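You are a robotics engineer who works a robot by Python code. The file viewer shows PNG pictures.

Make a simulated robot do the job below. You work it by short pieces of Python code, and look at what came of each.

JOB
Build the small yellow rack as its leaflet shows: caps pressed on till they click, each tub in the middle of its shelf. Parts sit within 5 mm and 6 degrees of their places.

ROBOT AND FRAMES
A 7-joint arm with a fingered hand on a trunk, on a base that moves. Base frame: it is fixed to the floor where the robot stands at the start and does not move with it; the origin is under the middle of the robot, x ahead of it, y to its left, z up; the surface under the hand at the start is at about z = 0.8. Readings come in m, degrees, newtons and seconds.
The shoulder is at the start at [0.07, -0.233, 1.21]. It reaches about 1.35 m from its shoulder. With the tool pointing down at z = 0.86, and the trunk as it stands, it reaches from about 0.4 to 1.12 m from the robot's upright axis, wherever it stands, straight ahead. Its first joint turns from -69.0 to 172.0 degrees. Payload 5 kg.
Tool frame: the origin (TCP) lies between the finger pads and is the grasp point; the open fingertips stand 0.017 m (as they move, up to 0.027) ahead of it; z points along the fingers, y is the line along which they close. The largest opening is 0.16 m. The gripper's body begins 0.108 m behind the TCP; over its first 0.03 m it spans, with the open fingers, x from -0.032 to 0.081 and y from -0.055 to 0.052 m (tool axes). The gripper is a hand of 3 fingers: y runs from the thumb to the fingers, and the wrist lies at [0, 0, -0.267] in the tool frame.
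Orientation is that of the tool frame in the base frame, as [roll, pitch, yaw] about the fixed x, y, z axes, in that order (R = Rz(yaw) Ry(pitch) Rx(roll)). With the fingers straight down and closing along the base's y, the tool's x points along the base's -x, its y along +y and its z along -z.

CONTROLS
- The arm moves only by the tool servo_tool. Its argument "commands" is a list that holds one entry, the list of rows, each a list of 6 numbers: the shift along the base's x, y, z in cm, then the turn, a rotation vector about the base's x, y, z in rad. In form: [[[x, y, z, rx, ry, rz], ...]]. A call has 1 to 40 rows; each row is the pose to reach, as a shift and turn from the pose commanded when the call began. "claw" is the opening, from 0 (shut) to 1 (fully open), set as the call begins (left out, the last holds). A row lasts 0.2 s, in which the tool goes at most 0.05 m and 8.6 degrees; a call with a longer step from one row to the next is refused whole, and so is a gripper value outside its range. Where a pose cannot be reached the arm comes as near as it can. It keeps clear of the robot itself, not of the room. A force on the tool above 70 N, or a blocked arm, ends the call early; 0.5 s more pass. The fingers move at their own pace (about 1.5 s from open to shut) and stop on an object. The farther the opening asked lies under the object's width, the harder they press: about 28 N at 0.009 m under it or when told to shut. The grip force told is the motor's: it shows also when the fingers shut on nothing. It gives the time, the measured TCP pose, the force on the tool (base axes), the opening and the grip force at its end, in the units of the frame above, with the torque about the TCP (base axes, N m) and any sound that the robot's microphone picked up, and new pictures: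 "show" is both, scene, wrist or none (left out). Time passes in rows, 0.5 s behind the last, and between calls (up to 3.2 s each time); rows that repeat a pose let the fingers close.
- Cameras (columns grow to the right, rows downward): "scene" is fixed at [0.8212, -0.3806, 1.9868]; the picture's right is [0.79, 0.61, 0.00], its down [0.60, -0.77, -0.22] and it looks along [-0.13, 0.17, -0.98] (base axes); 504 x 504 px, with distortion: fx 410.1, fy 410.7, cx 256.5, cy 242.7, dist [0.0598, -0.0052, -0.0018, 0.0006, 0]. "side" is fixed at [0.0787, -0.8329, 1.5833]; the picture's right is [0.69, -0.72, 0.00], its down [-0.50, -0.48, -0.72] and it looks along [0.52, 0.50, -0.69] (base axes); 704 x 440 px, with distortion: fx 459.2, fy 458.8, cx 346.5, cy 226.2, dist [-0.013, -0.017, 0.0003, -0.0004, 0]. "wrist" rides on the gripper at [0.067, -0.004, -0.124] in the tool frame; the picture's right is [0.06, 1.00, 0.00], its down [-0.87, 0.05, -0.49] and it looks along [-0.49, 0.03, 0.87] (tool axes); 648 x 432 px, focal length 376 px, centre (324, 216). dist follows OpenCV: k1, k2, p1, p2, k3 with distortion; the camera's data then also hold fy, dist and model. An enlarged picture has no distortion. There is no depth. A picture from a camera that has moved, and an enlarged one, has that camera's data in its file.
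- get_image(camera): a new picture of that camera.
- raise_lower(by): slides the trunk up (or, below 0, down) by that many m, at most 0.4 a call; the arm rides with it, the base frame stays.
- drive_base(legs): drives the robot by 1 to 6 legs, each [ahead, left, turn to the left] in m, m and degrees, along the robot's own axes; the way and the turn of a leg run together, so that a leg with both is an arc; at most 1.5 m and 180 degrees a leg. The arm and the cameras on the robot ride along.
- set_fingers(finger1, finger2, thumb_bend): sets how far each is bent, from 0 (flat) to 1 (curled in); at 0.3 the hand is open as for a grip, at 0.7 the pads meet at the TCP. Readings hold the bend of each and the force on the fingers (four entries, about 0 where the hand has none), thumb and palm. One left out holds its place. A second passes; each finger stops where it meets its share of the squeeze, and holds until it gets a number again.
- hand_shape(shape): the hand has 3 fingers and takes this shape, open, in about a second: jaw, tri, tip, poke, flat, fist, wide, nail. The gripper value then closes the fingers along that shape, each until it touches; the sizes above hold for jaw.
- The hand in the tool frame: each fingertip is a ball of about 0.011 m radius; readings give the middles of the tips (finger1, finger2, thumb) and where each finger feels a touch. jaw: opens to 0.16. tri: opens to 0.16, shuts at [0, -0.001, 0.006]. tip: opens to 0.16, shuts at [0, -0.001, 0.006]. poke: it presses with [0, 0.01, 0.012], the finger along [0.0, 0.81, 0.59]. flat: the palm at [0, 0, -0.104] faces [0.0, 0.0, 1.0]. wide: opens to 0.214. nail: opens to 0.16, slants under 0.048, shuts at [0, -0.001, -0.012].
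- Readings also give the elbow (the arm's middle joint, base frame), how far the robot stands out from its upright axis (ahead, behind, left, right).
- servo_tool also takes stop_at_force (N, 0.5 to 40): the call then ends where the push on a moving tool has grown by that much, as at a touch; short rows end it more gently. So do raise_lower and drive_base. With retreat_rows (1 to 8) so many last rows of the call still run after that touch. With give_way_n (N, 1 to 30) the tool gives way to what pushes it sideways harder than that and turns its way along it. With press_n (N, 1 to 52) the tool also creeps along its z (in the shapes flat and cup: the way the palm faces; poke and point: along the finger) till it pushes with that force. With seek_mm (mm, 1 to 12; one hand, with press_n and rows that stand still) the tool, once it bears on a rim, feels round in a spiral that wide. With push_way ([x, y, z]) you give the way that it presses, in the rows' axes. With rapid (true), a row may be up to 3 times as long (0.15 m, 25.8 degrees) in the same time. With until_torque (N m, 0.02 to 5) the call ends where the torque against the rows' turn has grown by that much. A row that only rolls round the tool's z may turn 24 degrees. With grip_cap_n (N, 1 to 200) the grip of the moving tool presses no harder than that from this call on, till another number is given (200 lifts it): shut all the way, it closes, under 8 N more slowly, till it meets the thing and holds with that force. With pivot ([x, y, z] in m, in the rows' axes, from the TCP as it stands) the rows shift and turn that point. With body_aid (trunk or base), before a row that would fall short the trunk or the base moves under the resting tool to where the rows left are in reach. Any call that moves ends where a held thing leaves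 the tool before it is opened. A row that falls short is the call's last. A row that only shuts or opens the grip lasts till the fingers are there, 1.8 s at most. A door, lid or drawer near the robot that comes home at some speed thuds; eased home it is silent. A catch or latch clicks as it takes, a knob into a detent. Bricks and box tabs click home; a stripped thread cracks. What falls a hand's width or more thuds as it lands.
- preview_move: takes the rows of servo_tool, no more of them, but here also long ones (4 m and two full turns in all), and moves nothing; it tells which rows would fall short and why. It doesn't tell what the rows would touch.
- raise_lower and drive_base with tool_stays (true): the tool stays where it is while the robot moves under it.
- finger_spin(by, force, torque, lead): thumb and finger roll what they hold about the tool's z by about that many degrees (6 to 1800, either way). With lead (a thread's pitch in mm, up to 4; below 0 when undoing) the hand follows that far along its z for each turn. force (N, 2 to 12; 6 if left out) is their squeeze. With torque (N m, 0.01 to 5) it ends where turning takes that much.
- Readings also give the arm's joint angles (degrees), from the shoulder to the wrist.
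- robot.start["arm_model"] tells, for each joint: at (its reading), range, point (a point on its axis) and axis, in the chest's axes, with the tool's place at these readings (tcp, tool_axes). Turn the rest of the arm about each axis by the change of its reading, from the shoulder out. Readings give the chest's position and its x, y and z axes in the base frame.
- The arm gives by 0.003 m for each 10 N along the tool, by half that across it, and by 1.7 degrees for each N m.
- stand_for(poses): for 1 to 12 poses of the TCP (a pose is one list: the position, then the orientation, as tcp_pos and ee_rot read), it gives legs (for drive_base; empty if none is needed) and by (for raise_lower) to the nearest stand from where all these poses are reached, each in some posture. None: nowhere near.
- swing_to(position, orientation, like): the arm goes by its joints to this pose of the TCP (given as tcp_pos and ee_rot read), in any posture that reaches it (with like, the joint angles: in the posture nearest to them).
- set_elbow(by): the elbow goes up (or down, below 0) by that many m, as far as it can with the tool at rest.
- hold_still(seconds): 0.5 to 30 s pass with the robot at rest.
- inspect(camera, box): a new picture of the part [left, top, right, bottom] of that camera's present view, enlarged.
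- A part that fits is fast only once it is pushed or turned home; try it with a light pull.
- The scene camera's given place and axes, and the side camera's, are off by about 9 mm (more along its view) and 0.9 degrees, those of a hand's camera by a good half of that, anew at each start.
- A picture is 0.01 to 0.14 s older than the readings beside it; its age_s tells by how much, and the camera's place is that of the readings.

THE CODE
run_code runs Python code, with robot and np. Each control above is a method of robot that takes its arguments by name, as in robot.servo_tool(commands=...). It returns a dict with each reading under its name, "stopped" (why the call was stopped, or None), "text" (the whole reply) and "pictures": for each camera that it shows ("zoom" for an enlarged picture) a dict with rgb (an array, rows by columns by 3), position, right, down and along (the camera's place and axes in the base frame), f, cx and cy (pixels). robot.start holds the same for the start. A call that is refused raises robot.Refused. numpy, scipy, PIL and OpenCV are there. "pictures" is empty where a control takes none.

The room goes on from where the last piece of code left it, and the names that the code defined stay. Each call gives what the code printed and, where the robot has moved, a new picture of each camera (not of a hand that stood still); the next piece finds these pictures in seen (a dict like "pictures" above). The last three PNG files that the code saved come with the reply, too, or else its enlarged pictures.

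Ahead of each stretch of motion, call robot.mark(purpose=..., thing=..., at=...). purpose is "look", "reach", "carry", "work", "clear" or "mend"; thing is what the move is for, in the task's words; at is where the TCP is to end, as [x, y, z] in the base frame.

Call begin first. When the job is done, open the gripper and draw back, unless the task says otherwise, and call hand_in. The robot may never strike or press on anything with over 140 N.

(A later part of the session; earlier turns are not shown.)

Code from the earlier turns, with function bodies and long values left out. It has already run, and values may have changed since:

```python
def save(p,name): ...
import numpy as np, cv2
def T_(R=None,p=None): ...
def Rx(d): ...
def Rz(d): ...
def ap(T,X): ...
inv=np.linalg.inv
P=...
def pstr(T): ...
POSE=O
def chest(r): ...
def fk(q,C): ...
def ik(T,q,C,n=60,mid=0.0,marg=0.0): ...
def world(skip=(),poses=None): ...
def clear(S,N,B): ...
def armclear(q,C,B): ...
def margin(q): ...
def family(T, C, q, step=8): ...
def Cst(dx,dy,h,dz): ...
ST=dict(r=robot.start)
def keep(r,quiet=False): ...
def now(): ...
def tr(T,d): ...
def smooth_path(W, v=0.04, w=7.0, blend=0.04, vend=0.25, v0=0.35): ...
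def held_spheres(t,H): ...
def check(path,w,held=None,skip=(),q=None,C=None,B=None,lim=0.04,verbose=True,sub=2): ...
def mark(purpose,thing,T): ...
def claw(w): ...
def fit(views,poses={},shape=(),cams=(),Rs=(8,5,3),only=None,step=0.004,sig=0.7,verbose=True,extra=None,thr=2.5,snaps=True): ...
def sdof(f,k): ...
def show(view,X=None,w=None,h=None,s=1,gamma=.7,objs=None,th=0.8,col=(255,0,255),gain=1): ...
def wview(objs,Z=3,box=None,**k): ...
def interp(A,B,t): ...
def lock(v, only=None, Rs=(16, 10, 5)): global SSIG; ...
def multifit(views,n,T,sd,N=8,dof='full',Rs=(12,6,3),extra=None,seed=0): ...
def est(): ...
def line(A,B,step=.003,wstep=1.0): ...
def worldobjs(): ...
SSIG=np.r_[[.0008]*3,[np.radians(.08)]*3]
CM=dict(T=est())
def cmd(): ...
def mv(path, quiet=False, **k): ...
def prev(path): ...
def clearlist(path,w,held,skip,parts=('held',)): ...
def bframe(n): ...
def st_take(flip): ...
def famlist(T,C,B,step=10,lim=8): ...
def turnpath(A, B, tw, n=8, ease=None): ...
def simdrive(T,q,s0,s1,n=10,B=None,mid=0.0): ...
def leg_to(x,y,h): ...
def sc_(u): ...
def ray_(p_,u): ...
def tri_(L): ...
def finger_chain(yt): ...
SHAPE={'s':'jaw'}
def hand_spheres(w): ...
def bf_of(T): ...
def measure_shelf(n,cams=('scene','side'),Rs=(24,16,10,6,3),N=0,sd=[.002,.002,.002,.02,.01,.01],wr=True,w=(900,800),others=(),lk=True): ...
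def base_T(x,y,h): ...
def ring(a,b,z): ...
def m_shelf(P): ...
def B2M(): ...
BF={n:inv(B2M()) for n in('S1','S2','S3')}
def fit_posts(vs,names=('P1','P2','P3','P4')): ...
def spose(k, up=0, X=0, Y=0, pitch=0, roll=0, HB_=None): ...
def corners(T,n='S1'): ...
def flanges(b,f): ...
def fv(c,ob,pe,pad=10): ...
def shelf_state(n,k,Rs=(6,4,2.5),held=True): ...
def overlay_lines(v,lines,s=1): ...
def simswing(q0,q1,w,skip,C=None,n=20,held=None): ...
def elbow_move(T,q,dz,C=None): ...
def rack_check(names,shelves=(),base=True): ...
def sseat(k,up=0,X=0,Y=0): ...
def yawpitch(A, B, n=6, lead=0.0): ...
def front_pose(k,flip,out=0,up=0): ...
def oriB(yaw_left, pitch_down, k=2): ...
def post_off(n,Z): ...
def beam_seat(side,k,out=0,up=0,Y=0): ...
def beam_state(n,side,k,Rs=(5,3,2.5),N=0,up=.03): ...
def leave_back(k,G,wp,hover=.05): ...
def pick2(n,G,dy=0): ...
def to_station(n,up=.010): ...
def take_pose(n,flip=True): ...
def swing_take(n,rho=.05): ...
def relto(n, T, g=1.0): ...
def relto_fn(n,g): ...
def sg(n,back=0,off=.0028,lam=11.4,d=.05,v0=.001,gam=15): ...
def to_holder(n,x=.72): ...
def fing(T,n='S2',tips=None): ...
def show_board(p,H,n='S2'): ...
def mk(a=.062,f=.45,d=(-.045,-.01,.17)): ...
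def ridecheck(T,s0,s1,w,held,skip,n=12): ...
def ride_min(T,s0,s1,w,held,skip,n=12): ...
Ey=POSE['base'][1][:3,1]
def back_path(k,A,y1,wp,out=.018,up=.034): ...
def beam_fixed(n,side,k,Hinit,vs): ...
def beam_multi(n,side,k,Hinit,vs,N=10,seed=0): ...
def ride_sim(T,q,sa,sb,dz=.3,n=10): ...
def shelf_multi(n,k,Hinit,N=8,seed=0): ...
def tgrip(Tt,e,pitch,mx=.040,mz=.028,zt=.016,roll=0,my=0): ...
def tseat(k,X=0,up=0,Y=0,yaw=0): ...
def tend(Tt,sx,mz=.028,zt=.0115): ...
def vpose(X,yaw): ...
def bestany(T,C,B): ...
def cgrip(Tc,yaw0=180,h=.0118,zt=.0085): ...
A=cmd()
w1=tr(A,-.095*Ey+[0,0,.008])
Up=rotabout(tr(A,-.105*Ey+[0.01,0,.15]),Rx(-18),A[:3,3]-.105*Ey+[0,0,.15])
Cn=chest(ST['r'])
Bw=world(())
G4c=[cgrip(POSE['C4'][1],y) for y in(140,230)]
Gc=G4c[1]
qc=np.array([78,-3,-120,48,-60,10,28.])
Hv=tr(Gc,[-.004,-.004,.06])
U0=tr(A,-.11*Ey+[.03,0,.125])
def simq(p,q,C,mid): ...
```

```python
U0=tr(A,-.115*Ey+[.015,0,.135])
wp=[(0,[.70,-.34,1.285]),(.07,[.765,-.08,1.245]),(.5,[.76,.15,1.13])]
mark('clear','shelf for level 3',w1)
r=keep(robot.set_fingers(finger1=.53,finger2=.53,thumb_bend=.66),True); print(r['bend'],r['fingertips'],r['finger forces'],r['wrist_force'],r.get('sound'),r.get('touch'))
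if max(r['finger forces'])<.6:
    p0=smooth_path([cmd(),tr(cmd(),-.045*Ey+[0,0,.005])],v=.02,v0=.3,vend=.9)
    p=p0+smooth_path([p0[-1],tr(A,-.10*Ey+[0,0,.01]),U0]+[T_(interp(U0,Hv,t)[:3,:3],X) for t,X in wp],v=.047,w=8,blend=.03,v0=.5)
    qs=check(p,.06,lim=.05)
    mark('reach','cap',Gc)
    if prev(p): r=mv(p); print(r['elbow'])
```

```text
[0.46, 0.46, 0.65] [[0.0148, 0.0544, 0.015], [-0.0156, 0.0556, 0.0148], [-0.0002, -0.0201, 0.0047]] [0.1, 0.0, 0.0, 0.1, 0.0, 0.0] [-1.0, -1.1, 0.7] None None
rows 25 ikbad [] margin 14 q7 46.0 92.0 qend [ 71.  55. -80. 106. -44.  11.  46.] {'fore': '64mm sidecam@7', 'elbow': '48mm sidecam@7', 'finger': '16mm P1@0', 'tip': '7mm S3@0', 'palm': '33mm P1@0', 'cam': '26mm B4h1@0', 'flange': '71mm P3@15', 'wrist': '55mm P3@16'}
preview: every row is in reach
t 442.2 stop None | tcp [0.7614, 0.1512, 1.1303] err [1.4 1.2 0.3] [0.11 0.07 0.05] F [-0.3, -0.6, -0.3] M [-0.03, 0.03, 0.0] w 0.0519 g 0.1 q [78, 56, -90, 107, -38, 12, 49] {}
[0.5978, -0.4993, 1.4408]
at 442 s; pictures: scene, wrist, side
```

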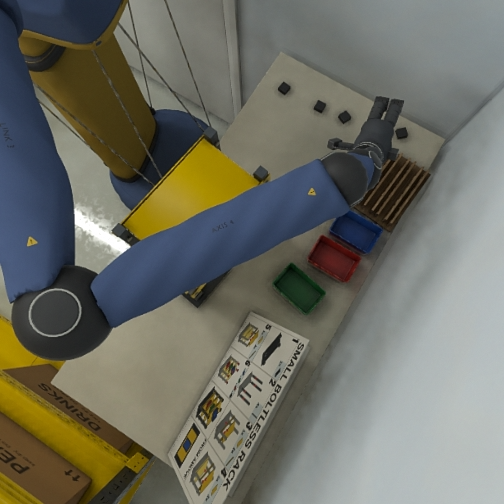

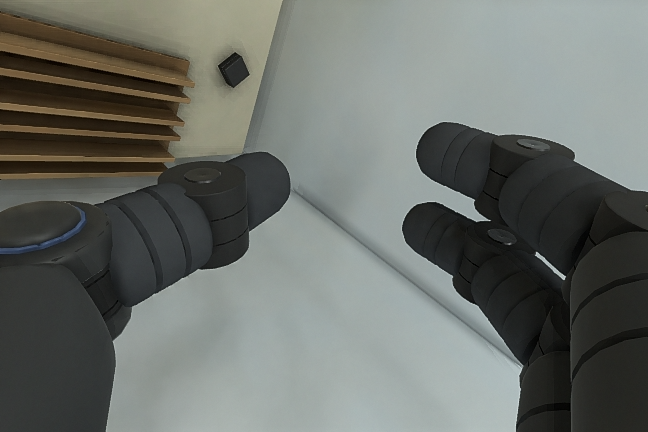

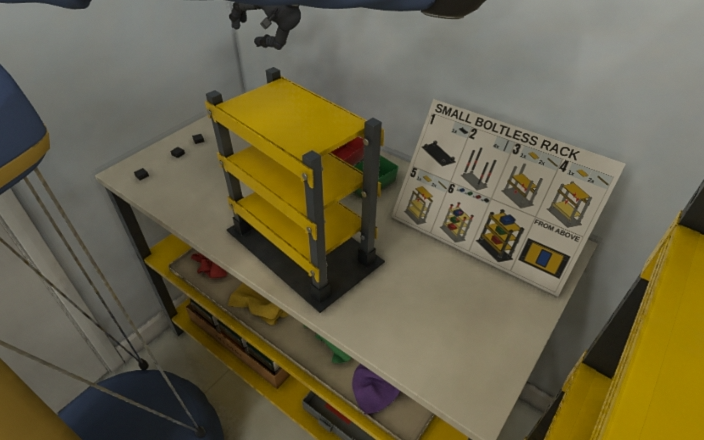

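```python
r=keep(robot.hand_shape(shape='jaw'),True); SHAPE['s']='jaw'
Hv=tr(Gc,[-.002,-.003,.05])
p=smooth_path([cmd(),T_(interp(U0,Hv,.93)[:3,:3],[.775,.325,.97]),Hv],v=.04,w=7,blend=.04,vend=.2); qs=check(p,.042,lim=.05); clearlist(p,.16,None,(),('tip','finger'))
if prev(p):
    r=mv(p,claw=claw(.040)); print(r['elbow'],r['fingertips'])
    vs=rack_check(['B3','B4'],['S3'],base=True)
```

```text
rows 12 ikbad [] margin 17 q7 27.0 47.0 qend [  80.    1. -112.   54.  -66.    4.   27.] {'wrist': '37mm left@11', 'palm': '42mm left@11', 'flange': '49mm left@11', 'finger': '30mm left@11', 'fore': '80mm left@11', 'tip': '40mm left@11'}
0:finger/back 144  1:finger/back 136  2:finger/back 127  3:finger/back 117  4:finger/back 108  5:tip/left 93  6:tip/left 69  7:tip/left 47  8:tip/left 31  9:tip/left 19  10:tip/left 11  11:tip/left 6
preview: every row is in reach
t 446.5 stop None | tcp [0.7887, 0.3778, 0.8696] err [ 0.8  2.1 -1.1] [ 0.16 -0.27  0.09] F [0.1, 0.3, -0.8] M [0.02, -0.01, -0.04] w 0.0403 g 0.0 q [82, 2, -115, 57, -64, 6, 30] {}
[0.639, 0.0142, 1.4158] [[0.0147, 0.0315, 0.0057], [-0.015, 0.0299, 0.0054], [-0.0005, -0.0329, 0.0054]]
fit  sc:164/0.41 si:212/0.72
base moved [-0.     -0.0001  0.    ] [ 0.    0.   -0.02]
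fit  sc:337/0.53 si:426/0.59
P1 offset at Z= {110: [-0.2, 0.1], 230: [-0.5, 0.3], 367: [-0.9, 0.4]}
P2 offset at Z= {110: [-0.2, 0.2], 230: [-0.5, 0.2], 367: [-0.8, 0.1]}
P3 offset at Z= {110: [0.1, -0.1], 230: [0.3, -0.3], 367: [0.5, -0.6]}
P4 offset at Z= {110: [0.2, 0.2], 230: [0.4, 0.1], 367: [0.6, -0.1]}
fit  sc:272/0.31 si:298/0.35
B3 [0.0844 0.0003 0.3525] [-4.25 -0.05 90.07]
B4 [-0.0845  0.0001  0.3526] [ -1.68   0.05 -90.01]
S3 [-0.0001 -0.001   0.343 ] [-0.06 -0.36 -0.03]
at 447 s; pictures: scene, wrist, side, l1.png
```

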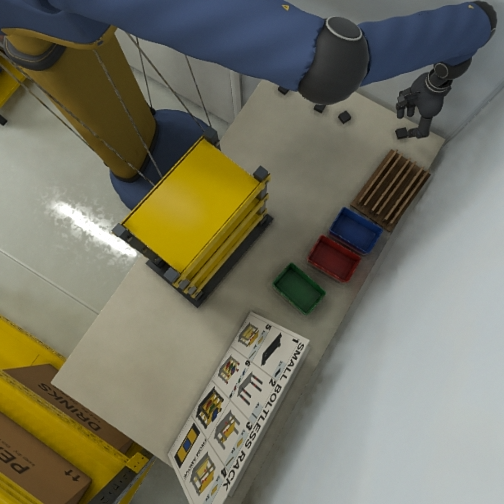

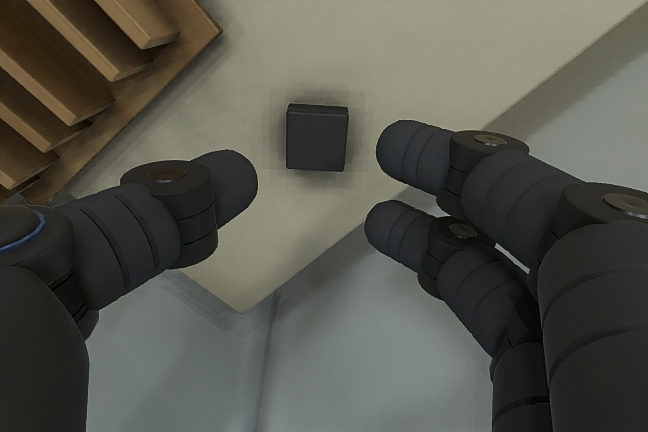

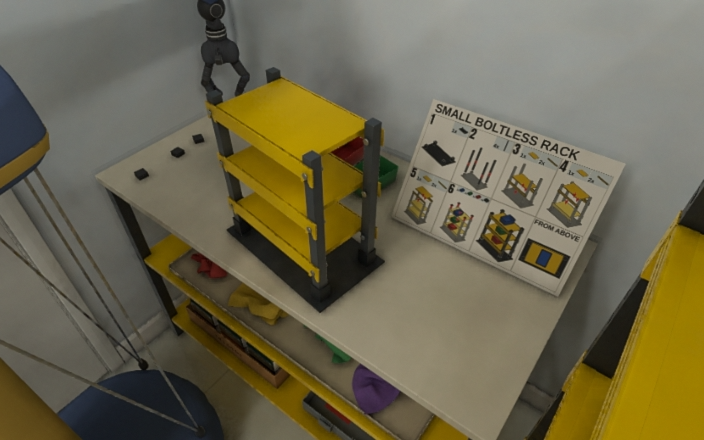

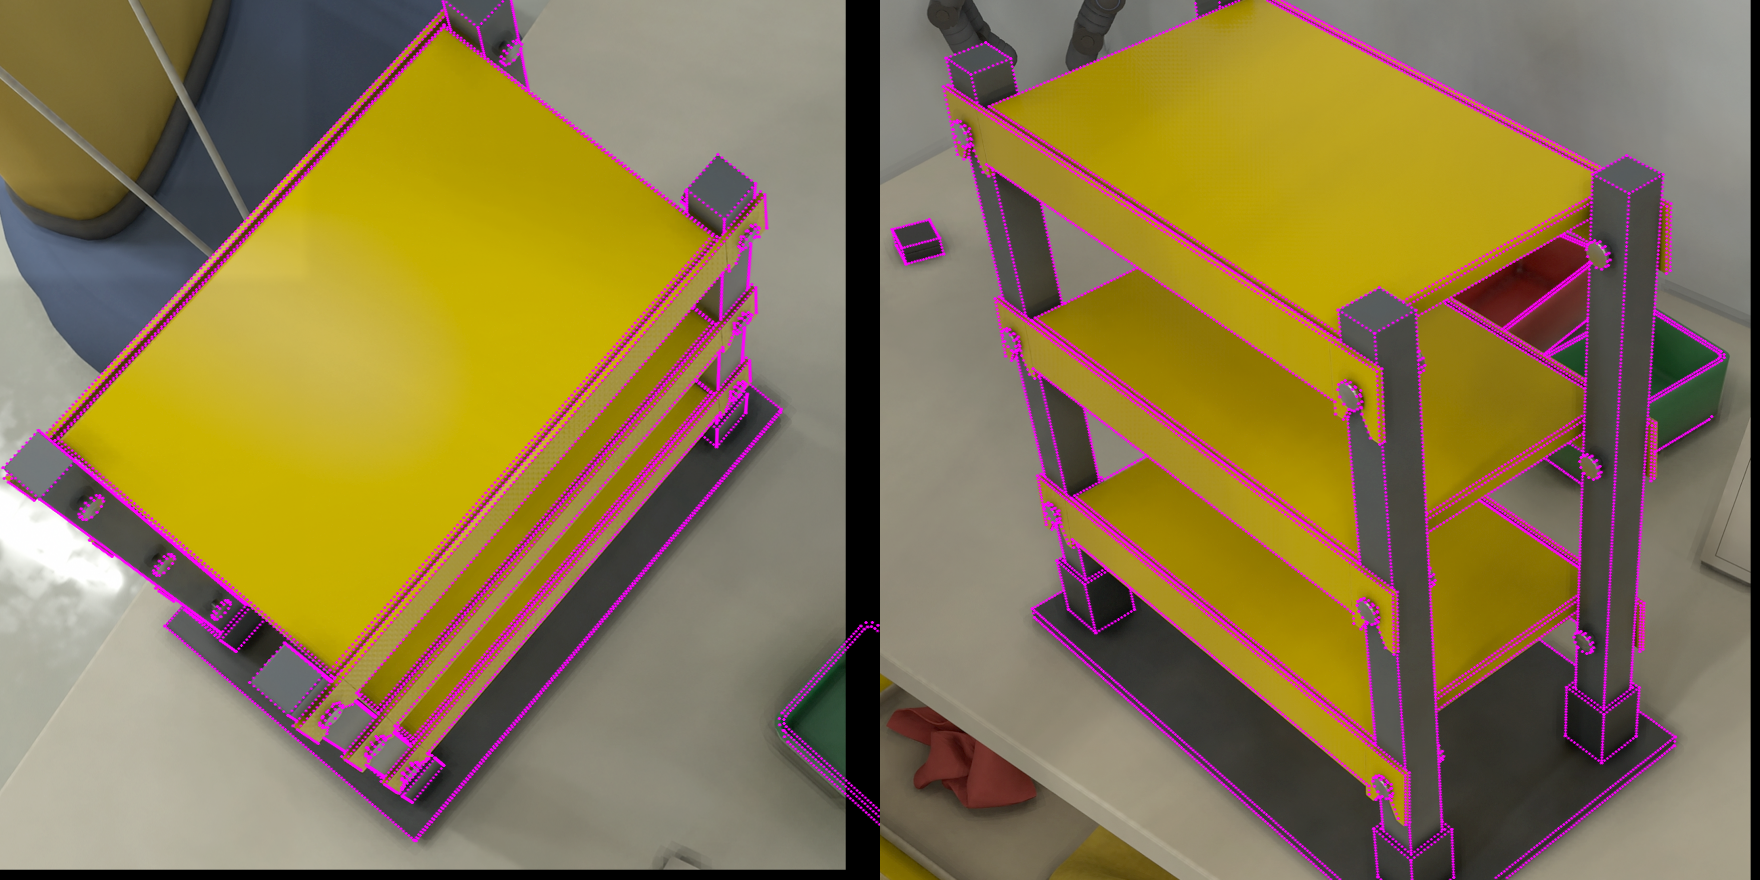

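```python
POSE['S3'][1]=sseat(3,Y=-.0008)@inv(BF['S3'])
vw=wview(['C4'],Z=6,box=[262,100,370,172]); c0=POSE['C4'][1].copy()
vs=[fv('scene',['C4'],c0[:3,3]),vw]
f=fit(vs,{'C4':'plane'},shape=('ca','ch'),only=['C4'],Rs=(16,10,6,3)); print(pstr(POSE['C4'][1]),pstr(inv(c0)@POSE['C4'][1]),P['ca'],P['ch'],'est-cmd',((est()[:3,3]-cmd()[:3,3])*1000).round(1))
X=ap(POSE['C4'][1],[0,0,.007])
save(np.hstack([show(vw,X,430,430,2,gamma=.5,objs=[])[:860,:860],show(vw,X,430,430,2,gamma=.5)[:860,:860]]),'l1.png')
```

```text
fit  sc:34/0.16 wr:29/0.26
[0.7902 0.3782 0.8004] [ 0.    0.   49.42] [-0.0002 -0.      0.    ] [0.   0.   0.11] 0.028172381176256377 0.014584897779788445 est-cmd [ 1.3  2.3 -1.2]
at 447 s; pictures: l1.png
```

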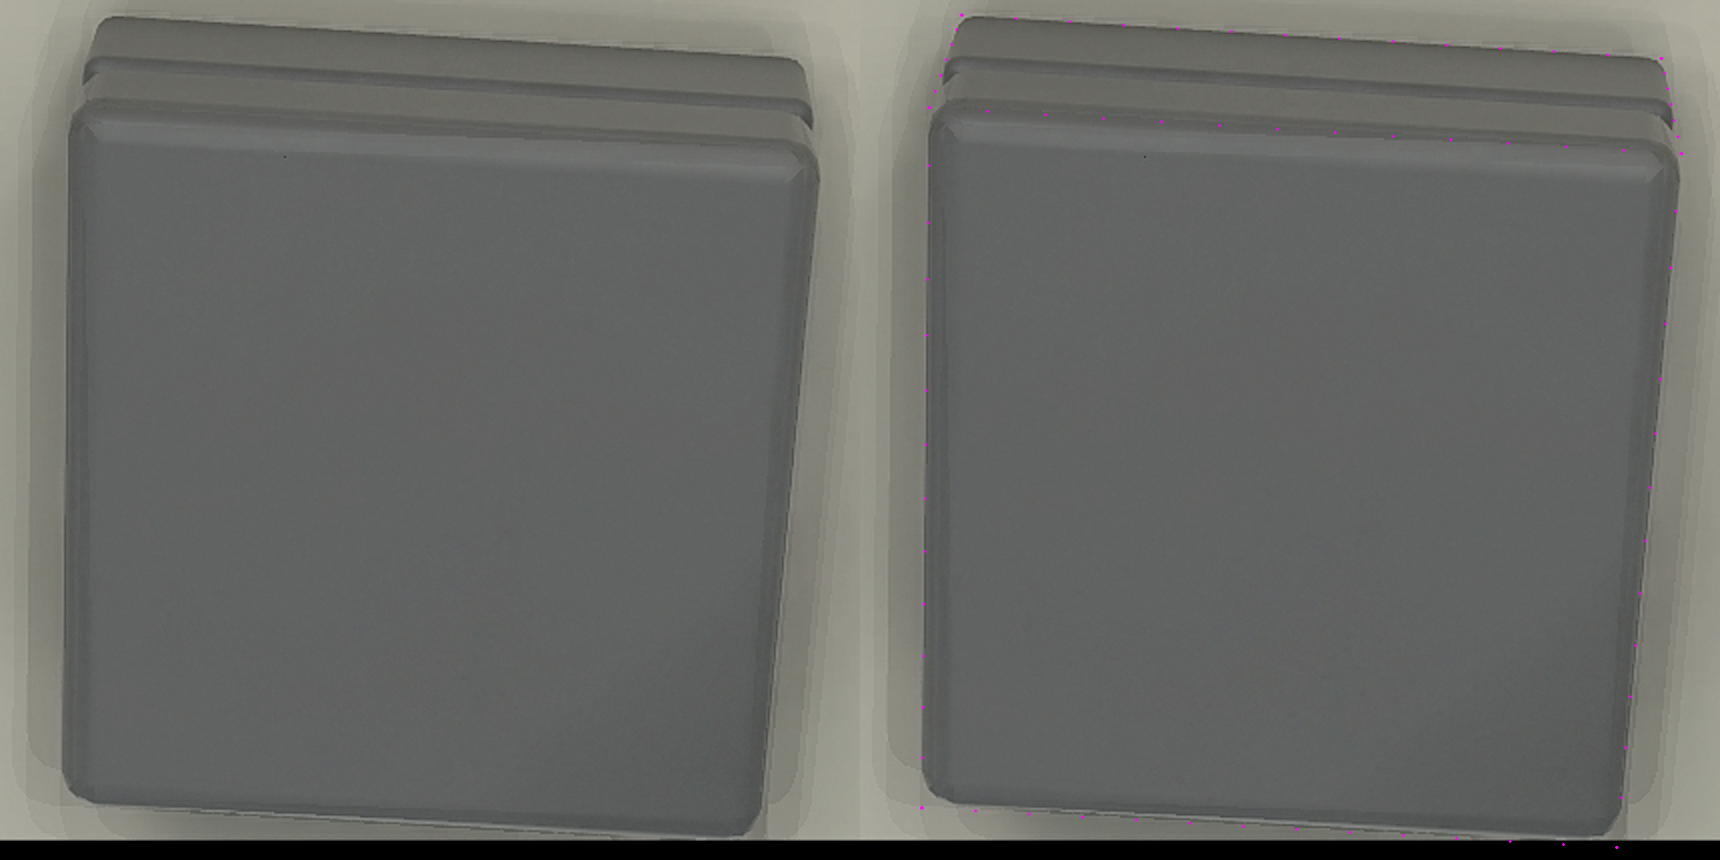

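```python
def cgrip(Tc,yaw0=180):
    a=np.degrees(np.arctan2(Tc[1,0],Tc[0,0])); a+=90*np.round((yaw0-a)/90)
    T=vpose([0,0,0],a); T[:3,3]=Tc[:3,3]-T[:3,:3]@np.array([0,-.0008,.018]); return T
def cap_pick(n,G):
    p=smooth_path([cmd(),tr(G,[0,0,.024]),tr(G,[0,0,.005])],v=.014,blend=.01,vend=.3); p+=line(p[-1],tr(G,[0,0,-.0016]),.0022)
    r=mv(p+[p[-1]]); e=inv(G)@now(); print(pstr(e),r['finger forces'],r.get('touch'))
    return (not r['stopped']) and np.abs(e[:2,3]).max()<.002
def cap_measure(n,box=[262,120,380,215],fixed=('scene',),N=4,save_=True,sd=[.0008,.0008,.0006,.02,.02,.02]):
    nm='h'+n; ob=[a for a in worldobjs() if a!=n]+[nm]; X=ap(now()@POSE[nm][1],[0,0,.007])
    vw=wview([nm],Z=6,box=box); vw['balls']=[(c,r_-.0045) for c,r_ in vw['balls']]
    vs=[vw]+[fv(c,ob,X) for c in fixed]
    for v in vs[1:]: v['balls']=[(c,min(r_,.013)) for c,r_ in v['balls'] if r_<.03]
    if N: multifit(vs[:1],nm,POSE[nm][1],sd,N=N,Rs=(12,8,4))
    f=fit(vs[:1],{nm:'full'},only=[nm],Rs=(6,4,3)); print('in hand',pstr(POSE[nm][1]),sdof(f,nm))
    X=ap(now()@POSE[nm][1],[0,0,.007])
    if save_: save(np.hstack([show(vw,X,700,700,1,gamma=.5)[:700,:700]]+[show(v,X,200,200,3.5,gamma=.5)[:700,:700] for v in vs[1:]]),'l1.png')
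    return vs
Gc=cgrip(POSE['C4'][1],230)
ok=cap_pick('C4',Gc); print(ok)
vw=wview(['C4'],Z=6,box=[262,120,380,215]); lock(vw,['C4']); print('cap in tool',pstr(inv(est())@POSE['C4'][1])); save(show(vw,w=900,gamma=.5),'l1.png')
```

```text
t 448.8 stop None | tcp [0.7909, 0.3801, 0.8194] err [1.3 1.4 2.6] [ 0.01 -0.14  0.08] F [-1.9, -1.0, 8.5] M [0.02, 0.12, 0.01] w 0.0402 g 0.1 q [78, -1, -116, 50, -62, 6, 27] {'touch': [[0.017, 0.0289, 0.018], [-0.0137, 0.0289, 0.0178], [0.002, -0.0362, 0.0179]]}
[-0.0019 -0.0001 -0.001 ] [ 0.1  -0.1  -0.08] [4.1, 2.5, 0.0, 0.0, 1.9, 0.0] [[0.017, 0.0289, 0.018], [-0.0137, 0.0289, 0.0178], [0.002, -0.0362, 0.0179]]
True
fit  wr:27/0.11
snap [-0.6183 -0.1224 -0.7353] [-0.7976  0.2724 -0.1669]
cap in tool [ 0.0011 -0.0011  0.0177] [-179.57    0.65  179.92]
at 449 s; pictures: scene, wrist, side, l1.png
```

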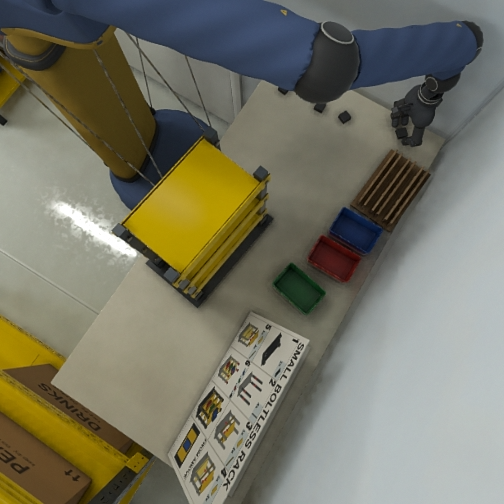

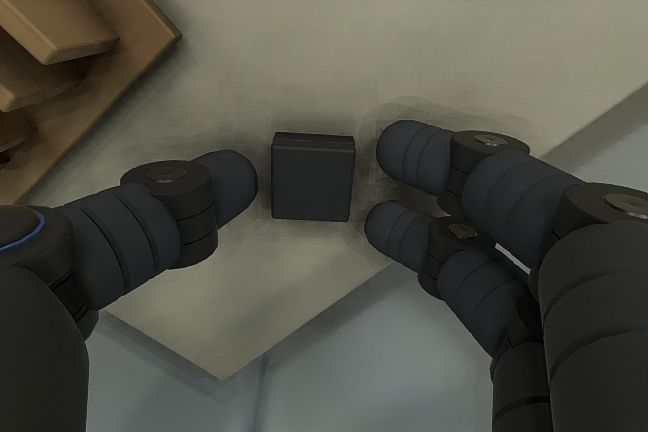

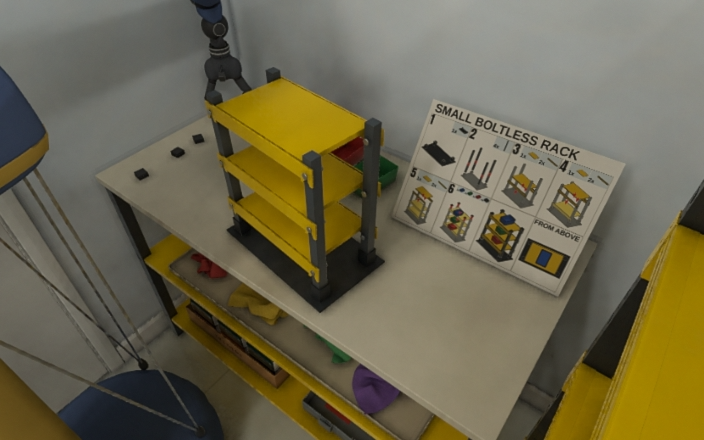

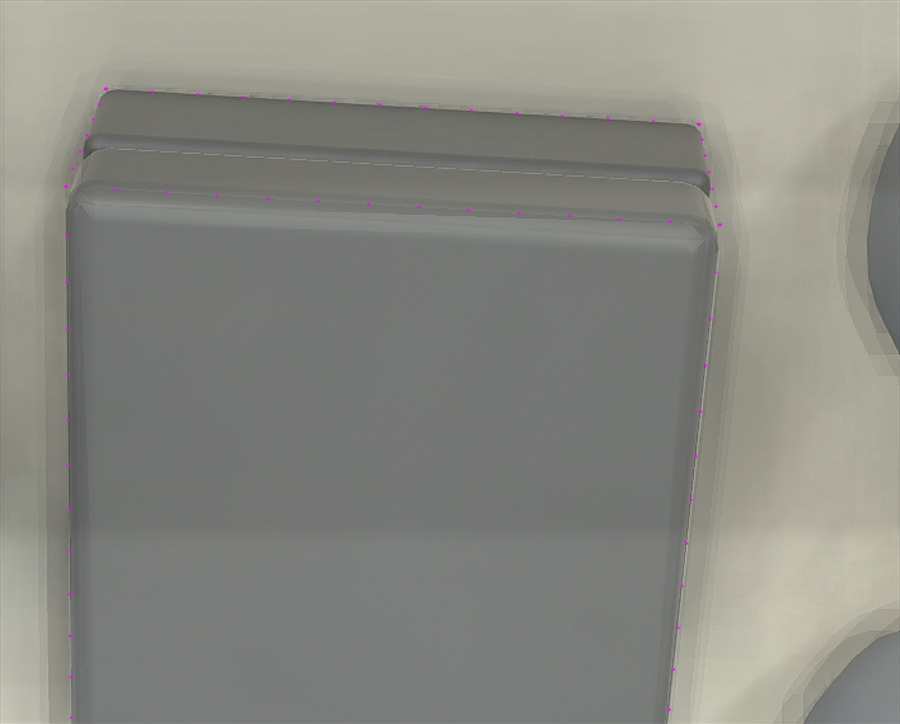

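```python
A=cmd(); T1=tr(A,[0,0,.0012])
r=mv([T1]*5,claw=0); print(r['finger forces'],r['fingertips'])
POSE['hC4']=['cap',inv(est())@POSE['C4'][1]]; POSE['hC4'][1]=T_(Rx(180)@Rz(180),[.001,-.0008,.0177])
vs=cap_measure('C4',box=[255,122,375,232])
```

```text
t 450.2 stop None | tcp [0.7911, 0.3806, 0.8184] err [1.5 1.9 0.4] [ 0.3  -0.26  0.08] F [0.6, 1.1, 4.3] M [0.04, 0.01, 0.02] w 0.0257 g 27.9 q [78, 0, -116, 51, -62, 6, 27] {'mean force': [0.16, -0.13, 5.63], 'touch': [[0.0158, 0.0155, 0.0067], [-0.012, 0.015, 0.0072], [0.0003, -0.0155, 0.0051]]}
[12.8, 13.8, 0.1, 0.0, 25.5, 0.1] [[0.015, 0.0221, 0.0054], [-0.0154, 0.0224, 0.0063], [0.0004, -0.0232, 0.0041]]
fit  wr:28/0.26
hC4 scores [9, 9, 5, 5] [ 0.0021 -0.0002  0.0183] [179.73  -1.37 178.06] [0.24 0.35 0.46 1.52 0.63 0.67]
fit  wr:28/0.53
in hand [ 0.0021 -0.0001  0.0182] [-179.91   -1.38  178.01] [0.25 0.41 0.51 1.75 0.64 0.69]
at 450 s; pictures: scene, wrist, side, l1.png
```

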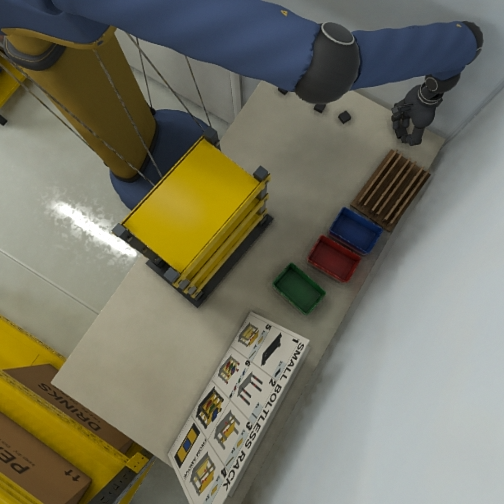

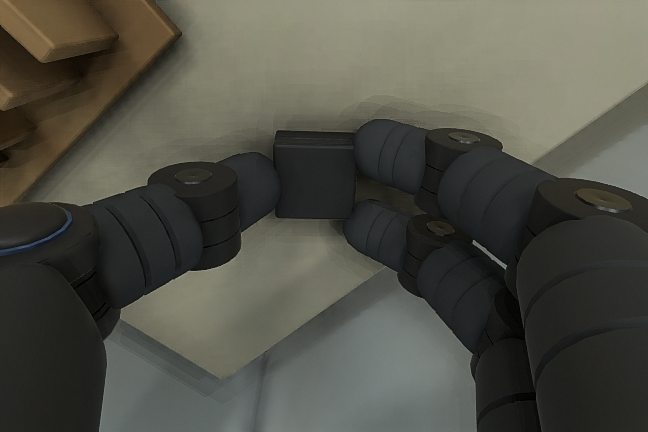

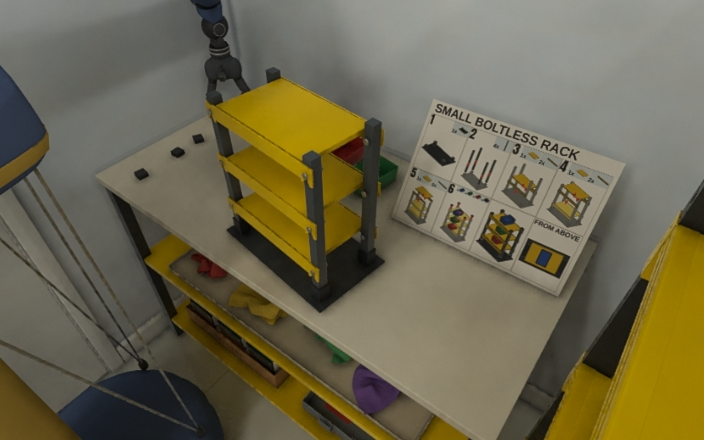

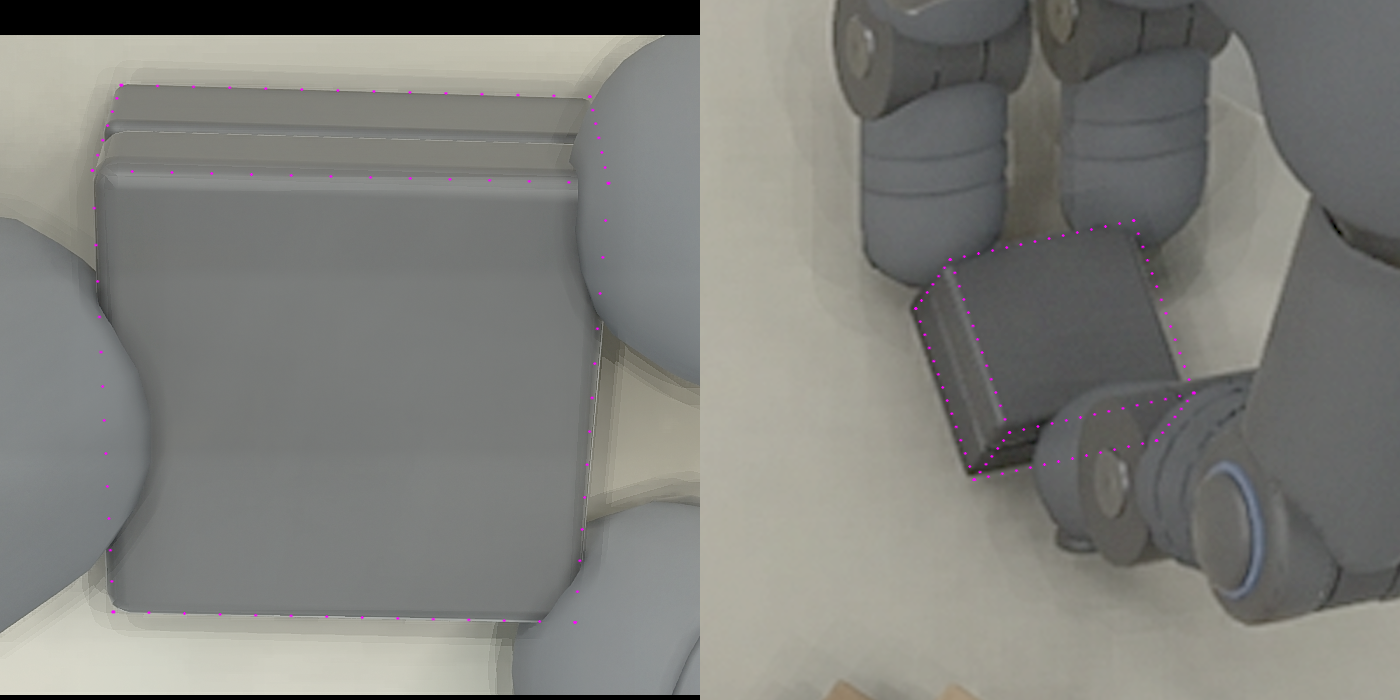

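```python
def cseat(pn,up=0,yaw0=180):
    Tp=POSE[pn][1]; top=ap(Tp,[0,0,P['pL']]); a=np.degrees(np.arctan2(Tp[1,0],Tp[0,0])); a+=90*np.round((yaw0-a)/90)
    return T_(Rz(a),top+[0,0,up])   # cap origin (its rim) at 'up' over the post's top
def ctcp(pn,H,up,yaw0):
    # cap frame turned so that the tool's x has about that yaw
    best=None
    for k in range(4):
        T=cseat(pn,up)@T_(Rz(90*k))@inv(H); d=abs((np.degrees(np.arctan2(T[1,0],T[0,0]))-yaw0+180)%360-180)
        if best is None or d<best[0]: best=(d,T)
    return best[1]
H=POSE['hC4'][1].copy(); A=cmd()
for pn in('P3','P4'):
  for y0 in(180,270):
    T1=ctcp(pn,H,.012,y0); X=T1[:3,3]
    W=[A,tr(A,[0,-.003,.05]),T_(interp(A,T1,.3)[:3,:3],[.73,.22,1.05]),T_(interp(A,T1,.8)[:3,:3],[X[0]+.05,max(X[1]+.14,-.03),1.245]),tr(T1,[0,.01,.035]),T1,tr(T1,[0,0,-.024])]
    p=smooth_path(W,v=.045,w=7,blend=.03); print(pn,y0); qs=check(p,.026,held=('cap',H),skip=('C4',),lim=.02); print([x.round().astype(int).tolist() for x in qs[::4]])
```

```text
P3 180
rows 25 ikbad [20, 21, 22, 23, 24] margin 0 q7 26.0 86.0 qend [ 143.   84. -147.  126.  -84.    1.   64.] {'tip': '2mm P3@24', 'held': '-11mm P3@24', 'fore': '76mm left@0', 'wrist': '35mm left@0', 'flange': '48mm left@0'}
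[[79, 0, -115, 52, -64, 6, 26], [87, 16, -108, 81, -71, 0, 46], [97, 30, -107, 103, -75, 2, 66], [110, 44, -110, 120, -78, 8, 82], [121, 61, -116, 130, -82, 11, 83], [150, 76, -147, 131, -84, 9, 71], [143, 84, -147, 126, -84, 1, 64]]
P3 270
rows 25 ikbad [20, 21, 22, 23, 24] margin 0 q7 -27.0 31.0 qend [ 143.   84. -147.  126.  -84.    3.  -27.] {'tip': '2mm P3@24', 'held': '-11mm P3@24', 'fore': '76mm left@0', 'wrist': '35mm left@0', 'flange': '48mm left@0'}
[[79, 0, -115, 52, -64, 6, 26], [88, 15, -110, 81, -69, 2, 31], [99, 29, -110, 103, -72, 4, 29], [112, 44, -113, 120, -75, 10, 20], [122, 62, -117, 129, -81, 12, 4], [151, 77, -147, 131, -84, 11, -17], [143, 84, -147, 126, -84, 3, -27]]
P4 180
rows 19 ikbad [] margin 4 q7 26.0 97.0 qend [ 115.   58. -118.  132.  -77.    4.   96.] {'tip': '2mm P4@18', 'held': '-11mm P4@18', 'fore': '76mm left@0', 'wrist': '35mm left@0', 'flange': '48mm left@0'}
[[79, 0, -115, 52, -64, 6, 26], [87, 16, -108, 81, -71, 0, 46], [98, 29, -107, 103, -76, 3, 68], [112, 42, -109, 119, -79, 11, 88], [118, 58, -116, 133, -79, 8, 97]]
P4 270
rows 19 ikbad [] margin 6 q7 5.0 31.0 qend [ 115.   59. -118.  132.  -75.    5.    5.] {'tip': '2mm P4@18', 'held': '-11mm P4@18', 'fore': '76mm left@0', 'wrist': '35mm left@0', 'flange': '48mm left@0'}
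[[79, 0, -115, 52, -64, 6, 26], [89, 16, -110, 81, -69, 2, 31], [100, 29, -110, 103, -73, 5, 29], [114, 42, -112, 119, -76, 12, 19], [119, 58, -117, 132, -77, 9, 6]]
at 450 s; pictures: none, as the robot has not moved
```

```python
def goodq(T,C,B,seeds=([110,45,-120,100,-74,10,50],[85,20,-115,80,-65,0,50])):
    best=(-9,None,0,0)
    for s in seeds:
        s=np.array(s,float); F,_,_=fk(s,C); s[6]=np.clip(s[6]+np.degrees(np.arctan2(T[:3,0]@F[:3,1],T[:3,0]@F[:3,0])),-165,165)
        q,e=ik(T,s,C,n=40)
        if e>1e-3: continue
        for p_ in family(T,C,q,5):
            if p_[2]>-70 or p_[1]>88: continue
            m=margin(p_); c=armclear(p_,C,B); sc=min(min(m,30)/30,min(c,.06)/.06)
            if sc>best[0]: best=(sc,p_,m,c)
        if best[1] is not None: break
    return best
KP={'bl':tend(POSE['blue'][1],-1),'blTop':tr(tend(tseat(3),-1),[0,0,.03])}
for c in('C1','C3'): KP[c]=cgrip(POSE[c][1])
for n in('P1','P2','P3','P4'): KP[n]=vpose(ap(POSE[n][1],[0,0,.40]),180)
Bw=world(('C4',)); print(list(KP))
for st in((-.17,.02,26,.3),(-.2,0,20,.3),(-.2,0,12,.3),(-.17,0,14,.3),(-.17,0,14,.335),(-.2,0,18,.335),(-.2,.04,18,.335),(-.24,.02,20,.3),(-.28,0,10,.3)):
    C=Cst(*st); row=[]
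    for k,T in KP.items():
        sc,q,m,c=goodq(T,C,Bw); row.append('  --  ' if q is None else '%2d/%3d'%(m,min(c,.2)*1000))
    print(st,' '.join(row))
```

```text
['bl', 'blTop', 'C1', 'C3', 'P1', 'P2', 'P3', 'P4']
(-0.17, 0.02, 26, 0.3) 26/ 58   --   25/ 89 25/ 78   --    9/200   --   10/200
(-0.2, 0, 20, 0.3) 23/ 61  7/200 25/ 92 25/ 75   --   14/200  3/181 13/200
(-0.2, 0, 12, 0.3)  0/ 70 13/200 23/ 92 17/ 76  4/ 88 18/200  9/196 17/200
(-0.17, 0, 14, 0.3) 23/ 62 11/200 25/ 91 21/ 76  1/ 80 16/200  7/177 16/200
(-0.17, 0, 14, 0.335) 21/ 61 11/200 25/ 92 20/ 79  2/ 88 16/200  9/173 17/200
(-0.2, 0, 18, 0.335) 13/ 68  9/200 26/ 92 23/ 74   --   15/200  7/183 16/200
(-0.2, 0.04, 18, 0.335) 20/ 62  8/200 26/ 93 25/ 76   --   14/200  5/193 15/200
(-0.24, 0.02, 20, 0.3)  0/ 75  7/200 26/ 93 24/ 72   --   14/200  4/194 13/200
(-0.28, 0, 10, 0.3)   --   13/200 22/ 93  0/ 51  9/124 19/200 11/200 16/200
at 450 s; pictures: none, as the robot has not moved
```

```python
KP['C2']=cgrip(POSE['C2'][1])
for n in('P1','P2','P3','P4'): KP[n]=vpose(ap(POSE[n][1],[0,0,.39]),180)
print(list(KP))
for x in(-.11,-.15,-.19,-.23):
  for h in(0,5,9):
    st=(x,.02,h,.335); C=Cst(*st); row=[]
    for k,T in KP.items():
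        sc,q,m,c=goodq(T,C,Bw); row.append('  --  ' if q is None else '%2d/%3d'%(m,min(c,.2)*1000))
    print(st,' '.join(row))
```

```text
['bl', 'blTop', 'C1', 'C3', 'P1', 'P2', 'P3', 'P4', 'C2']
(-0.11, 0.02, 0, 0.335) 16/ 63 17/200 15/ 93  9/ 60 11/118 16/200 15/182 21/200 14/ 88
(-0.11, 0.02, 5, 0.335) 25/ 59 15/200 19/ 92 15/ 83  9/107 13/200 12/171 19/200 18/ 89
(-0.11, 0.02, 9, 0.335) 26/ 58 13/200 22/ 91 19/ 80  4/ 90 11/200 10/162 18/200 21/ 89
(-0.15, 0.02, 0, 0.335)   --   17/200 15/ 94  6/ 80 13/124 21/200 15/200 20/200 13/ 87
(-0.15, 0.02, 5, 0.335) 11/ 67 15/200 19/ 93 13/ 85  9/106 18/200 13/193 19/200 18/ 90
(-0.15, 0.02, 9, 0.335) 23/ 60 13/200 22/ 92 18/ 80  7/ 96 16/200 11/185 18/200 21/ 88
(-0.19, 0.02, 0, 0.335)   --   17/200 16/ 95  1/103 14/132 22/200 15/200 20/200 11/ 95
(-0.19, 0.02, 5, 0.335)   --   15/200 19/ 94  9/102 11/116 20/200 13/200 19/200 17/ 91
(-0.19, 0.02, 9, 0.335)   --   14/200 23/ 93 15/ 82  7/108 18/200 11/200 18/200 20/ 89
(-0.23, 0.02, 0, 0.335)   --   17/200 15/ 96   --   15/144 21/200 15/200 19/200  9/102
(-0.23, 0.02, 5, 0.335)   --   16/200 20/ 94  1/ 60 12/128 19/200 14/200 19/200 15/ 91
(-0.23, 0.02, 9, 0.335)   --   14/200 23/ 94 10/100  9/114 18/200 13/200 19/200 19/ 89
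at 450 s; pictures: none, as the robot has not moved
```

```python
sK=(-.12,.02,3); s0=ST['r']['robot x, y, heading']; A=cmd()
Tov=ctcp('P4',H,.05,180); Mf=base_T(*s0)@inv(base_T(*sK))@Tov; print(pstr(Mf))
W=[A,tr(A,[0,-.002,.05]),T_(interp(A,Mf,.5)[:3,:3],[.75,.25,1.05]),Mf]
p=smooth_path(W,v=.045,w=7,blend=.04,v0=.2); qs=check(p,.026,held=('cap',H),skip=('C4',),lim=.04)
HS,HN=hand_spheres(.026); Hs_=held_spheres('cap',H); HS=np.r_[HS,Hs_]; HN=HN+['held']*len(Hs_); Bw=world(('C4',)); print(ride_sim(Mf,qs[-1],s0,sK)[1])
mark('carry','cap',ctcp('P4',H,-.011,180))
if prev(p):
    r=mv(p); print(r['finger forces'],r['fingertips'])
    if not r['stopped'] and r['width']>.023:
        r=keep(robot.drive_base(legs=[leg_to(*sK)]),True); CM['T']=now()
        print(r['stopped'],r['robot x, y, heading'],r['joint angles'],r['elbow'],r['finger forces'],pstr(now()),pstr(Tov))
        vs=cap_measure('C4',box=[255,122,375,232],fixed=('scene','side'))
```

```text
[0.7205 0.1013 1.2358] [-179.95    1.38 -166.04]
rows 14 ikbad [] margin 6 q7 26.0 79.0 qend [ 112.   36. -110.  110.  -77.   13.   79.] {'finger': '29mm left@0', 'tip': '15mm table@0', 'palm': '40mm left@0', 'held': '13mm table@0', 'fore': '74mm left@0', 'wrist': '34mm left@0', 'flange': '47mm left@0'}
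{}
preview: every row is in reach
t 453.5 stop None | tcp [0.7216, 0.1011, 1.2335] err [ 1.1 -0.2 -2.3] [-0.02 -0.13  0.14] F [0.3, 0.6, -0.9] M [-0.02, -0.02, 0.02] w 0.0244 g 19.0 q [117, 34, -117, 111, -71, 15, 81] {'touch': [[0.0153, 0.0143, 0.0061], [-0.0117, 0.0149, 0.0058], [0.0006, -0.0139, 0.0041]]}
[8.6, 9.4, 0.0, 0.1, 18.1, 0.0] [[0.0148, 0.0214, 0.006], [-0.0154, 0.0224, 0.0063], [0.0004, -0.0232, 0.0041]]
None [-0.1188, 0.0222, 2.7] [116.7, 33.9, -117.1, 110.7, -71.5, 14.8, 80.6] [0.4161, -0.4747, 1.7155] [8.0, 9.1, 0.0, 0.0, 17.5, 0.0] [ 0.618  -0.1133  1.234 ] [-179.9    1.4  176.2] [ 0.6187 -0.1063  1.2358] [-179.95    1.38  176.46]
fit  wr:27/0.26
hC4 scores [9, 8, 8, 6] [ 0.0019 -0.0005  0.0189] [178.31  -1.07 178.26] [0.24 0.45 0.5  2.12 0.65 0.83]
fit  wr:27/0.63
in hand [ 0.002  -0.0006  0.0186] [178.28  -1.01 178.1 ] [0.26 0.44 0.55 2.02 0.67 0.79]
at 456 s; pictures: scene, wrist, side
```

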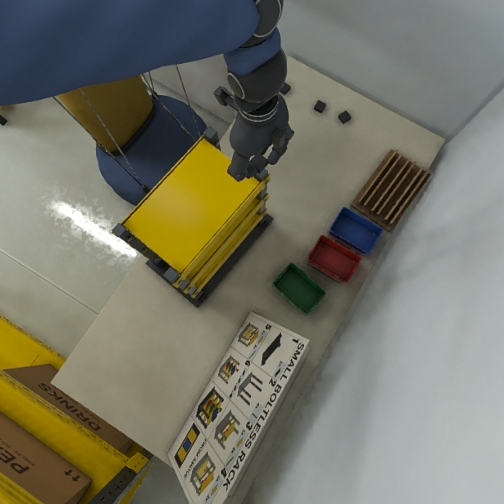

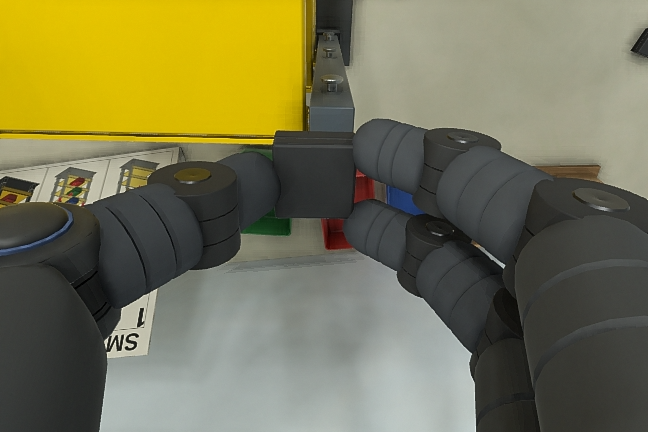

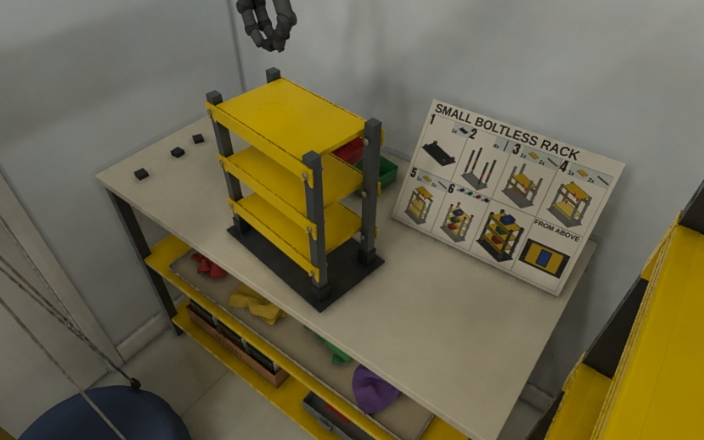

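```python
def cap_fit(n,vw):
    nm='h'+n; H0=POSE[nm][1]; yaw=np.degrees(np.arctan2(H0[1,0],H0[0,0])); POSE[nm][1]=T_(Rz(yaw)@Rx(180),H0[:3,3])
    f=fit([vw],{nm:[0,1,2,5]},only=[nm],Rs=(8,5,3),step=.0015,snaps=False,verbose=True); print('cap in hand',pstr(POSE[nm][1]),sdof(f,nm))
cap_fit('C4',vs[0]); H=POSE['hC4'][1].copy()
T1=ctcp('P4',H,.010,180); p=smooth_path([cmd(),T1],v=.014,w=2,vend=.15)
r=mv(p+[p[-1]]); print(r['finger forces'])
def cap_state(n,pn,fixed=True):
    nm='h'+n; ob=[a for a in worldobjs() if a!=n]+[nm]
    vw=wview(ob,Z=4,box=[180,0,460,235]); vw['balls']=[(c,r_-.004) for c,r_ in vw['balls']]; vw['rs']=2
    X=ap(POSE[pn][1],[0,0,.362]); vs=[]
    if fixed:
        vs=[fv(c,ob,np.array([X+[0,0,.02],X-[0,0,.06]])) for c in('scene','side')]
        for v in vs: v['balls']=[(c,min(r_,.0125)) for c,r_ in v['balls'] if r_<.03]
    cap_fit(n,vw)
    near=[pn,'S3','B3','B4']
    global SSIG
    s=SSIG.copy(); SSIG=np.r_[[.003]*3,[np.radians(.25)]*3]; fit([vw],Rs=(10,6,4,3),only=near,step=.002); SSIG=s
    Tc=est()@POSE[nm][1]; rel=inv(cseat(pn))@Tc; yaw=(np.degrees(np.arctan2(rel[1,0],rel[0,0]))+45)%90-45
    d=Tc[:3,3]-cseat(pn)[:3,3]; print('cap - post top (base xyz mm)',(d*1000).round(2),'yaw',round(yaw,2),'tilt',np.degrees(Tc[:2,2]).round(2),'est-cmd',((est()[:3,3]-cmd()[:3,3])*1000).round(1))
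    ims=[show(vw,X,620,620,1.1,gamma=.5)[:660,:660]]+[show(v,X,200,200,3.3,gamma=.5)[:660,:660] for v in vs]
    save(np.hstack(ims),'l1.png'); return [vw]+vs,d,yaw
vs,d,yaw=cap_state('C4','P4')
```

```text
fit  wr:74/0.36
cap in hand [ 0.002  -0.0002  0.0184] [180.     0.   177.94] [0.12 0.06 0.29 0.29]
t 457.6 stop None | tcp [0.6186, -0.1054, 1.1948] err [-0.4  0.8 -1.3] [-0.11 -0.19  0.02] F [-0.5, 0.1, 0.6] M [0.01, -0.05, 0.01] w 0.0247 g 19.5 q [113, 33, -117, 110, -70, 13, 81] {'touch': [[0.0154, 0.0141, 0.0055], [-0.0121, 0.0146, 0.0055], [0.0006, -0.014, 0.0054]]}
[8.0, 9.1, 0.0, 0.1, 17.3, 0.0]
fit  wr:75/0.49
cap in hand [ 0.002  -0.0003  0.0184] [180.     0.   177.69] [0.25 0.12 0.6  0.59]
fit  wr:205/0.23
cap - post top (base xyz mm) [0.69 1.16 9.11] yaw 0.29 tilt [-0.31  0.09] est-cmd [ 0.6  1.3 -1. ]
at 458 s; pictures: scene, wrist, side, l1.png
```

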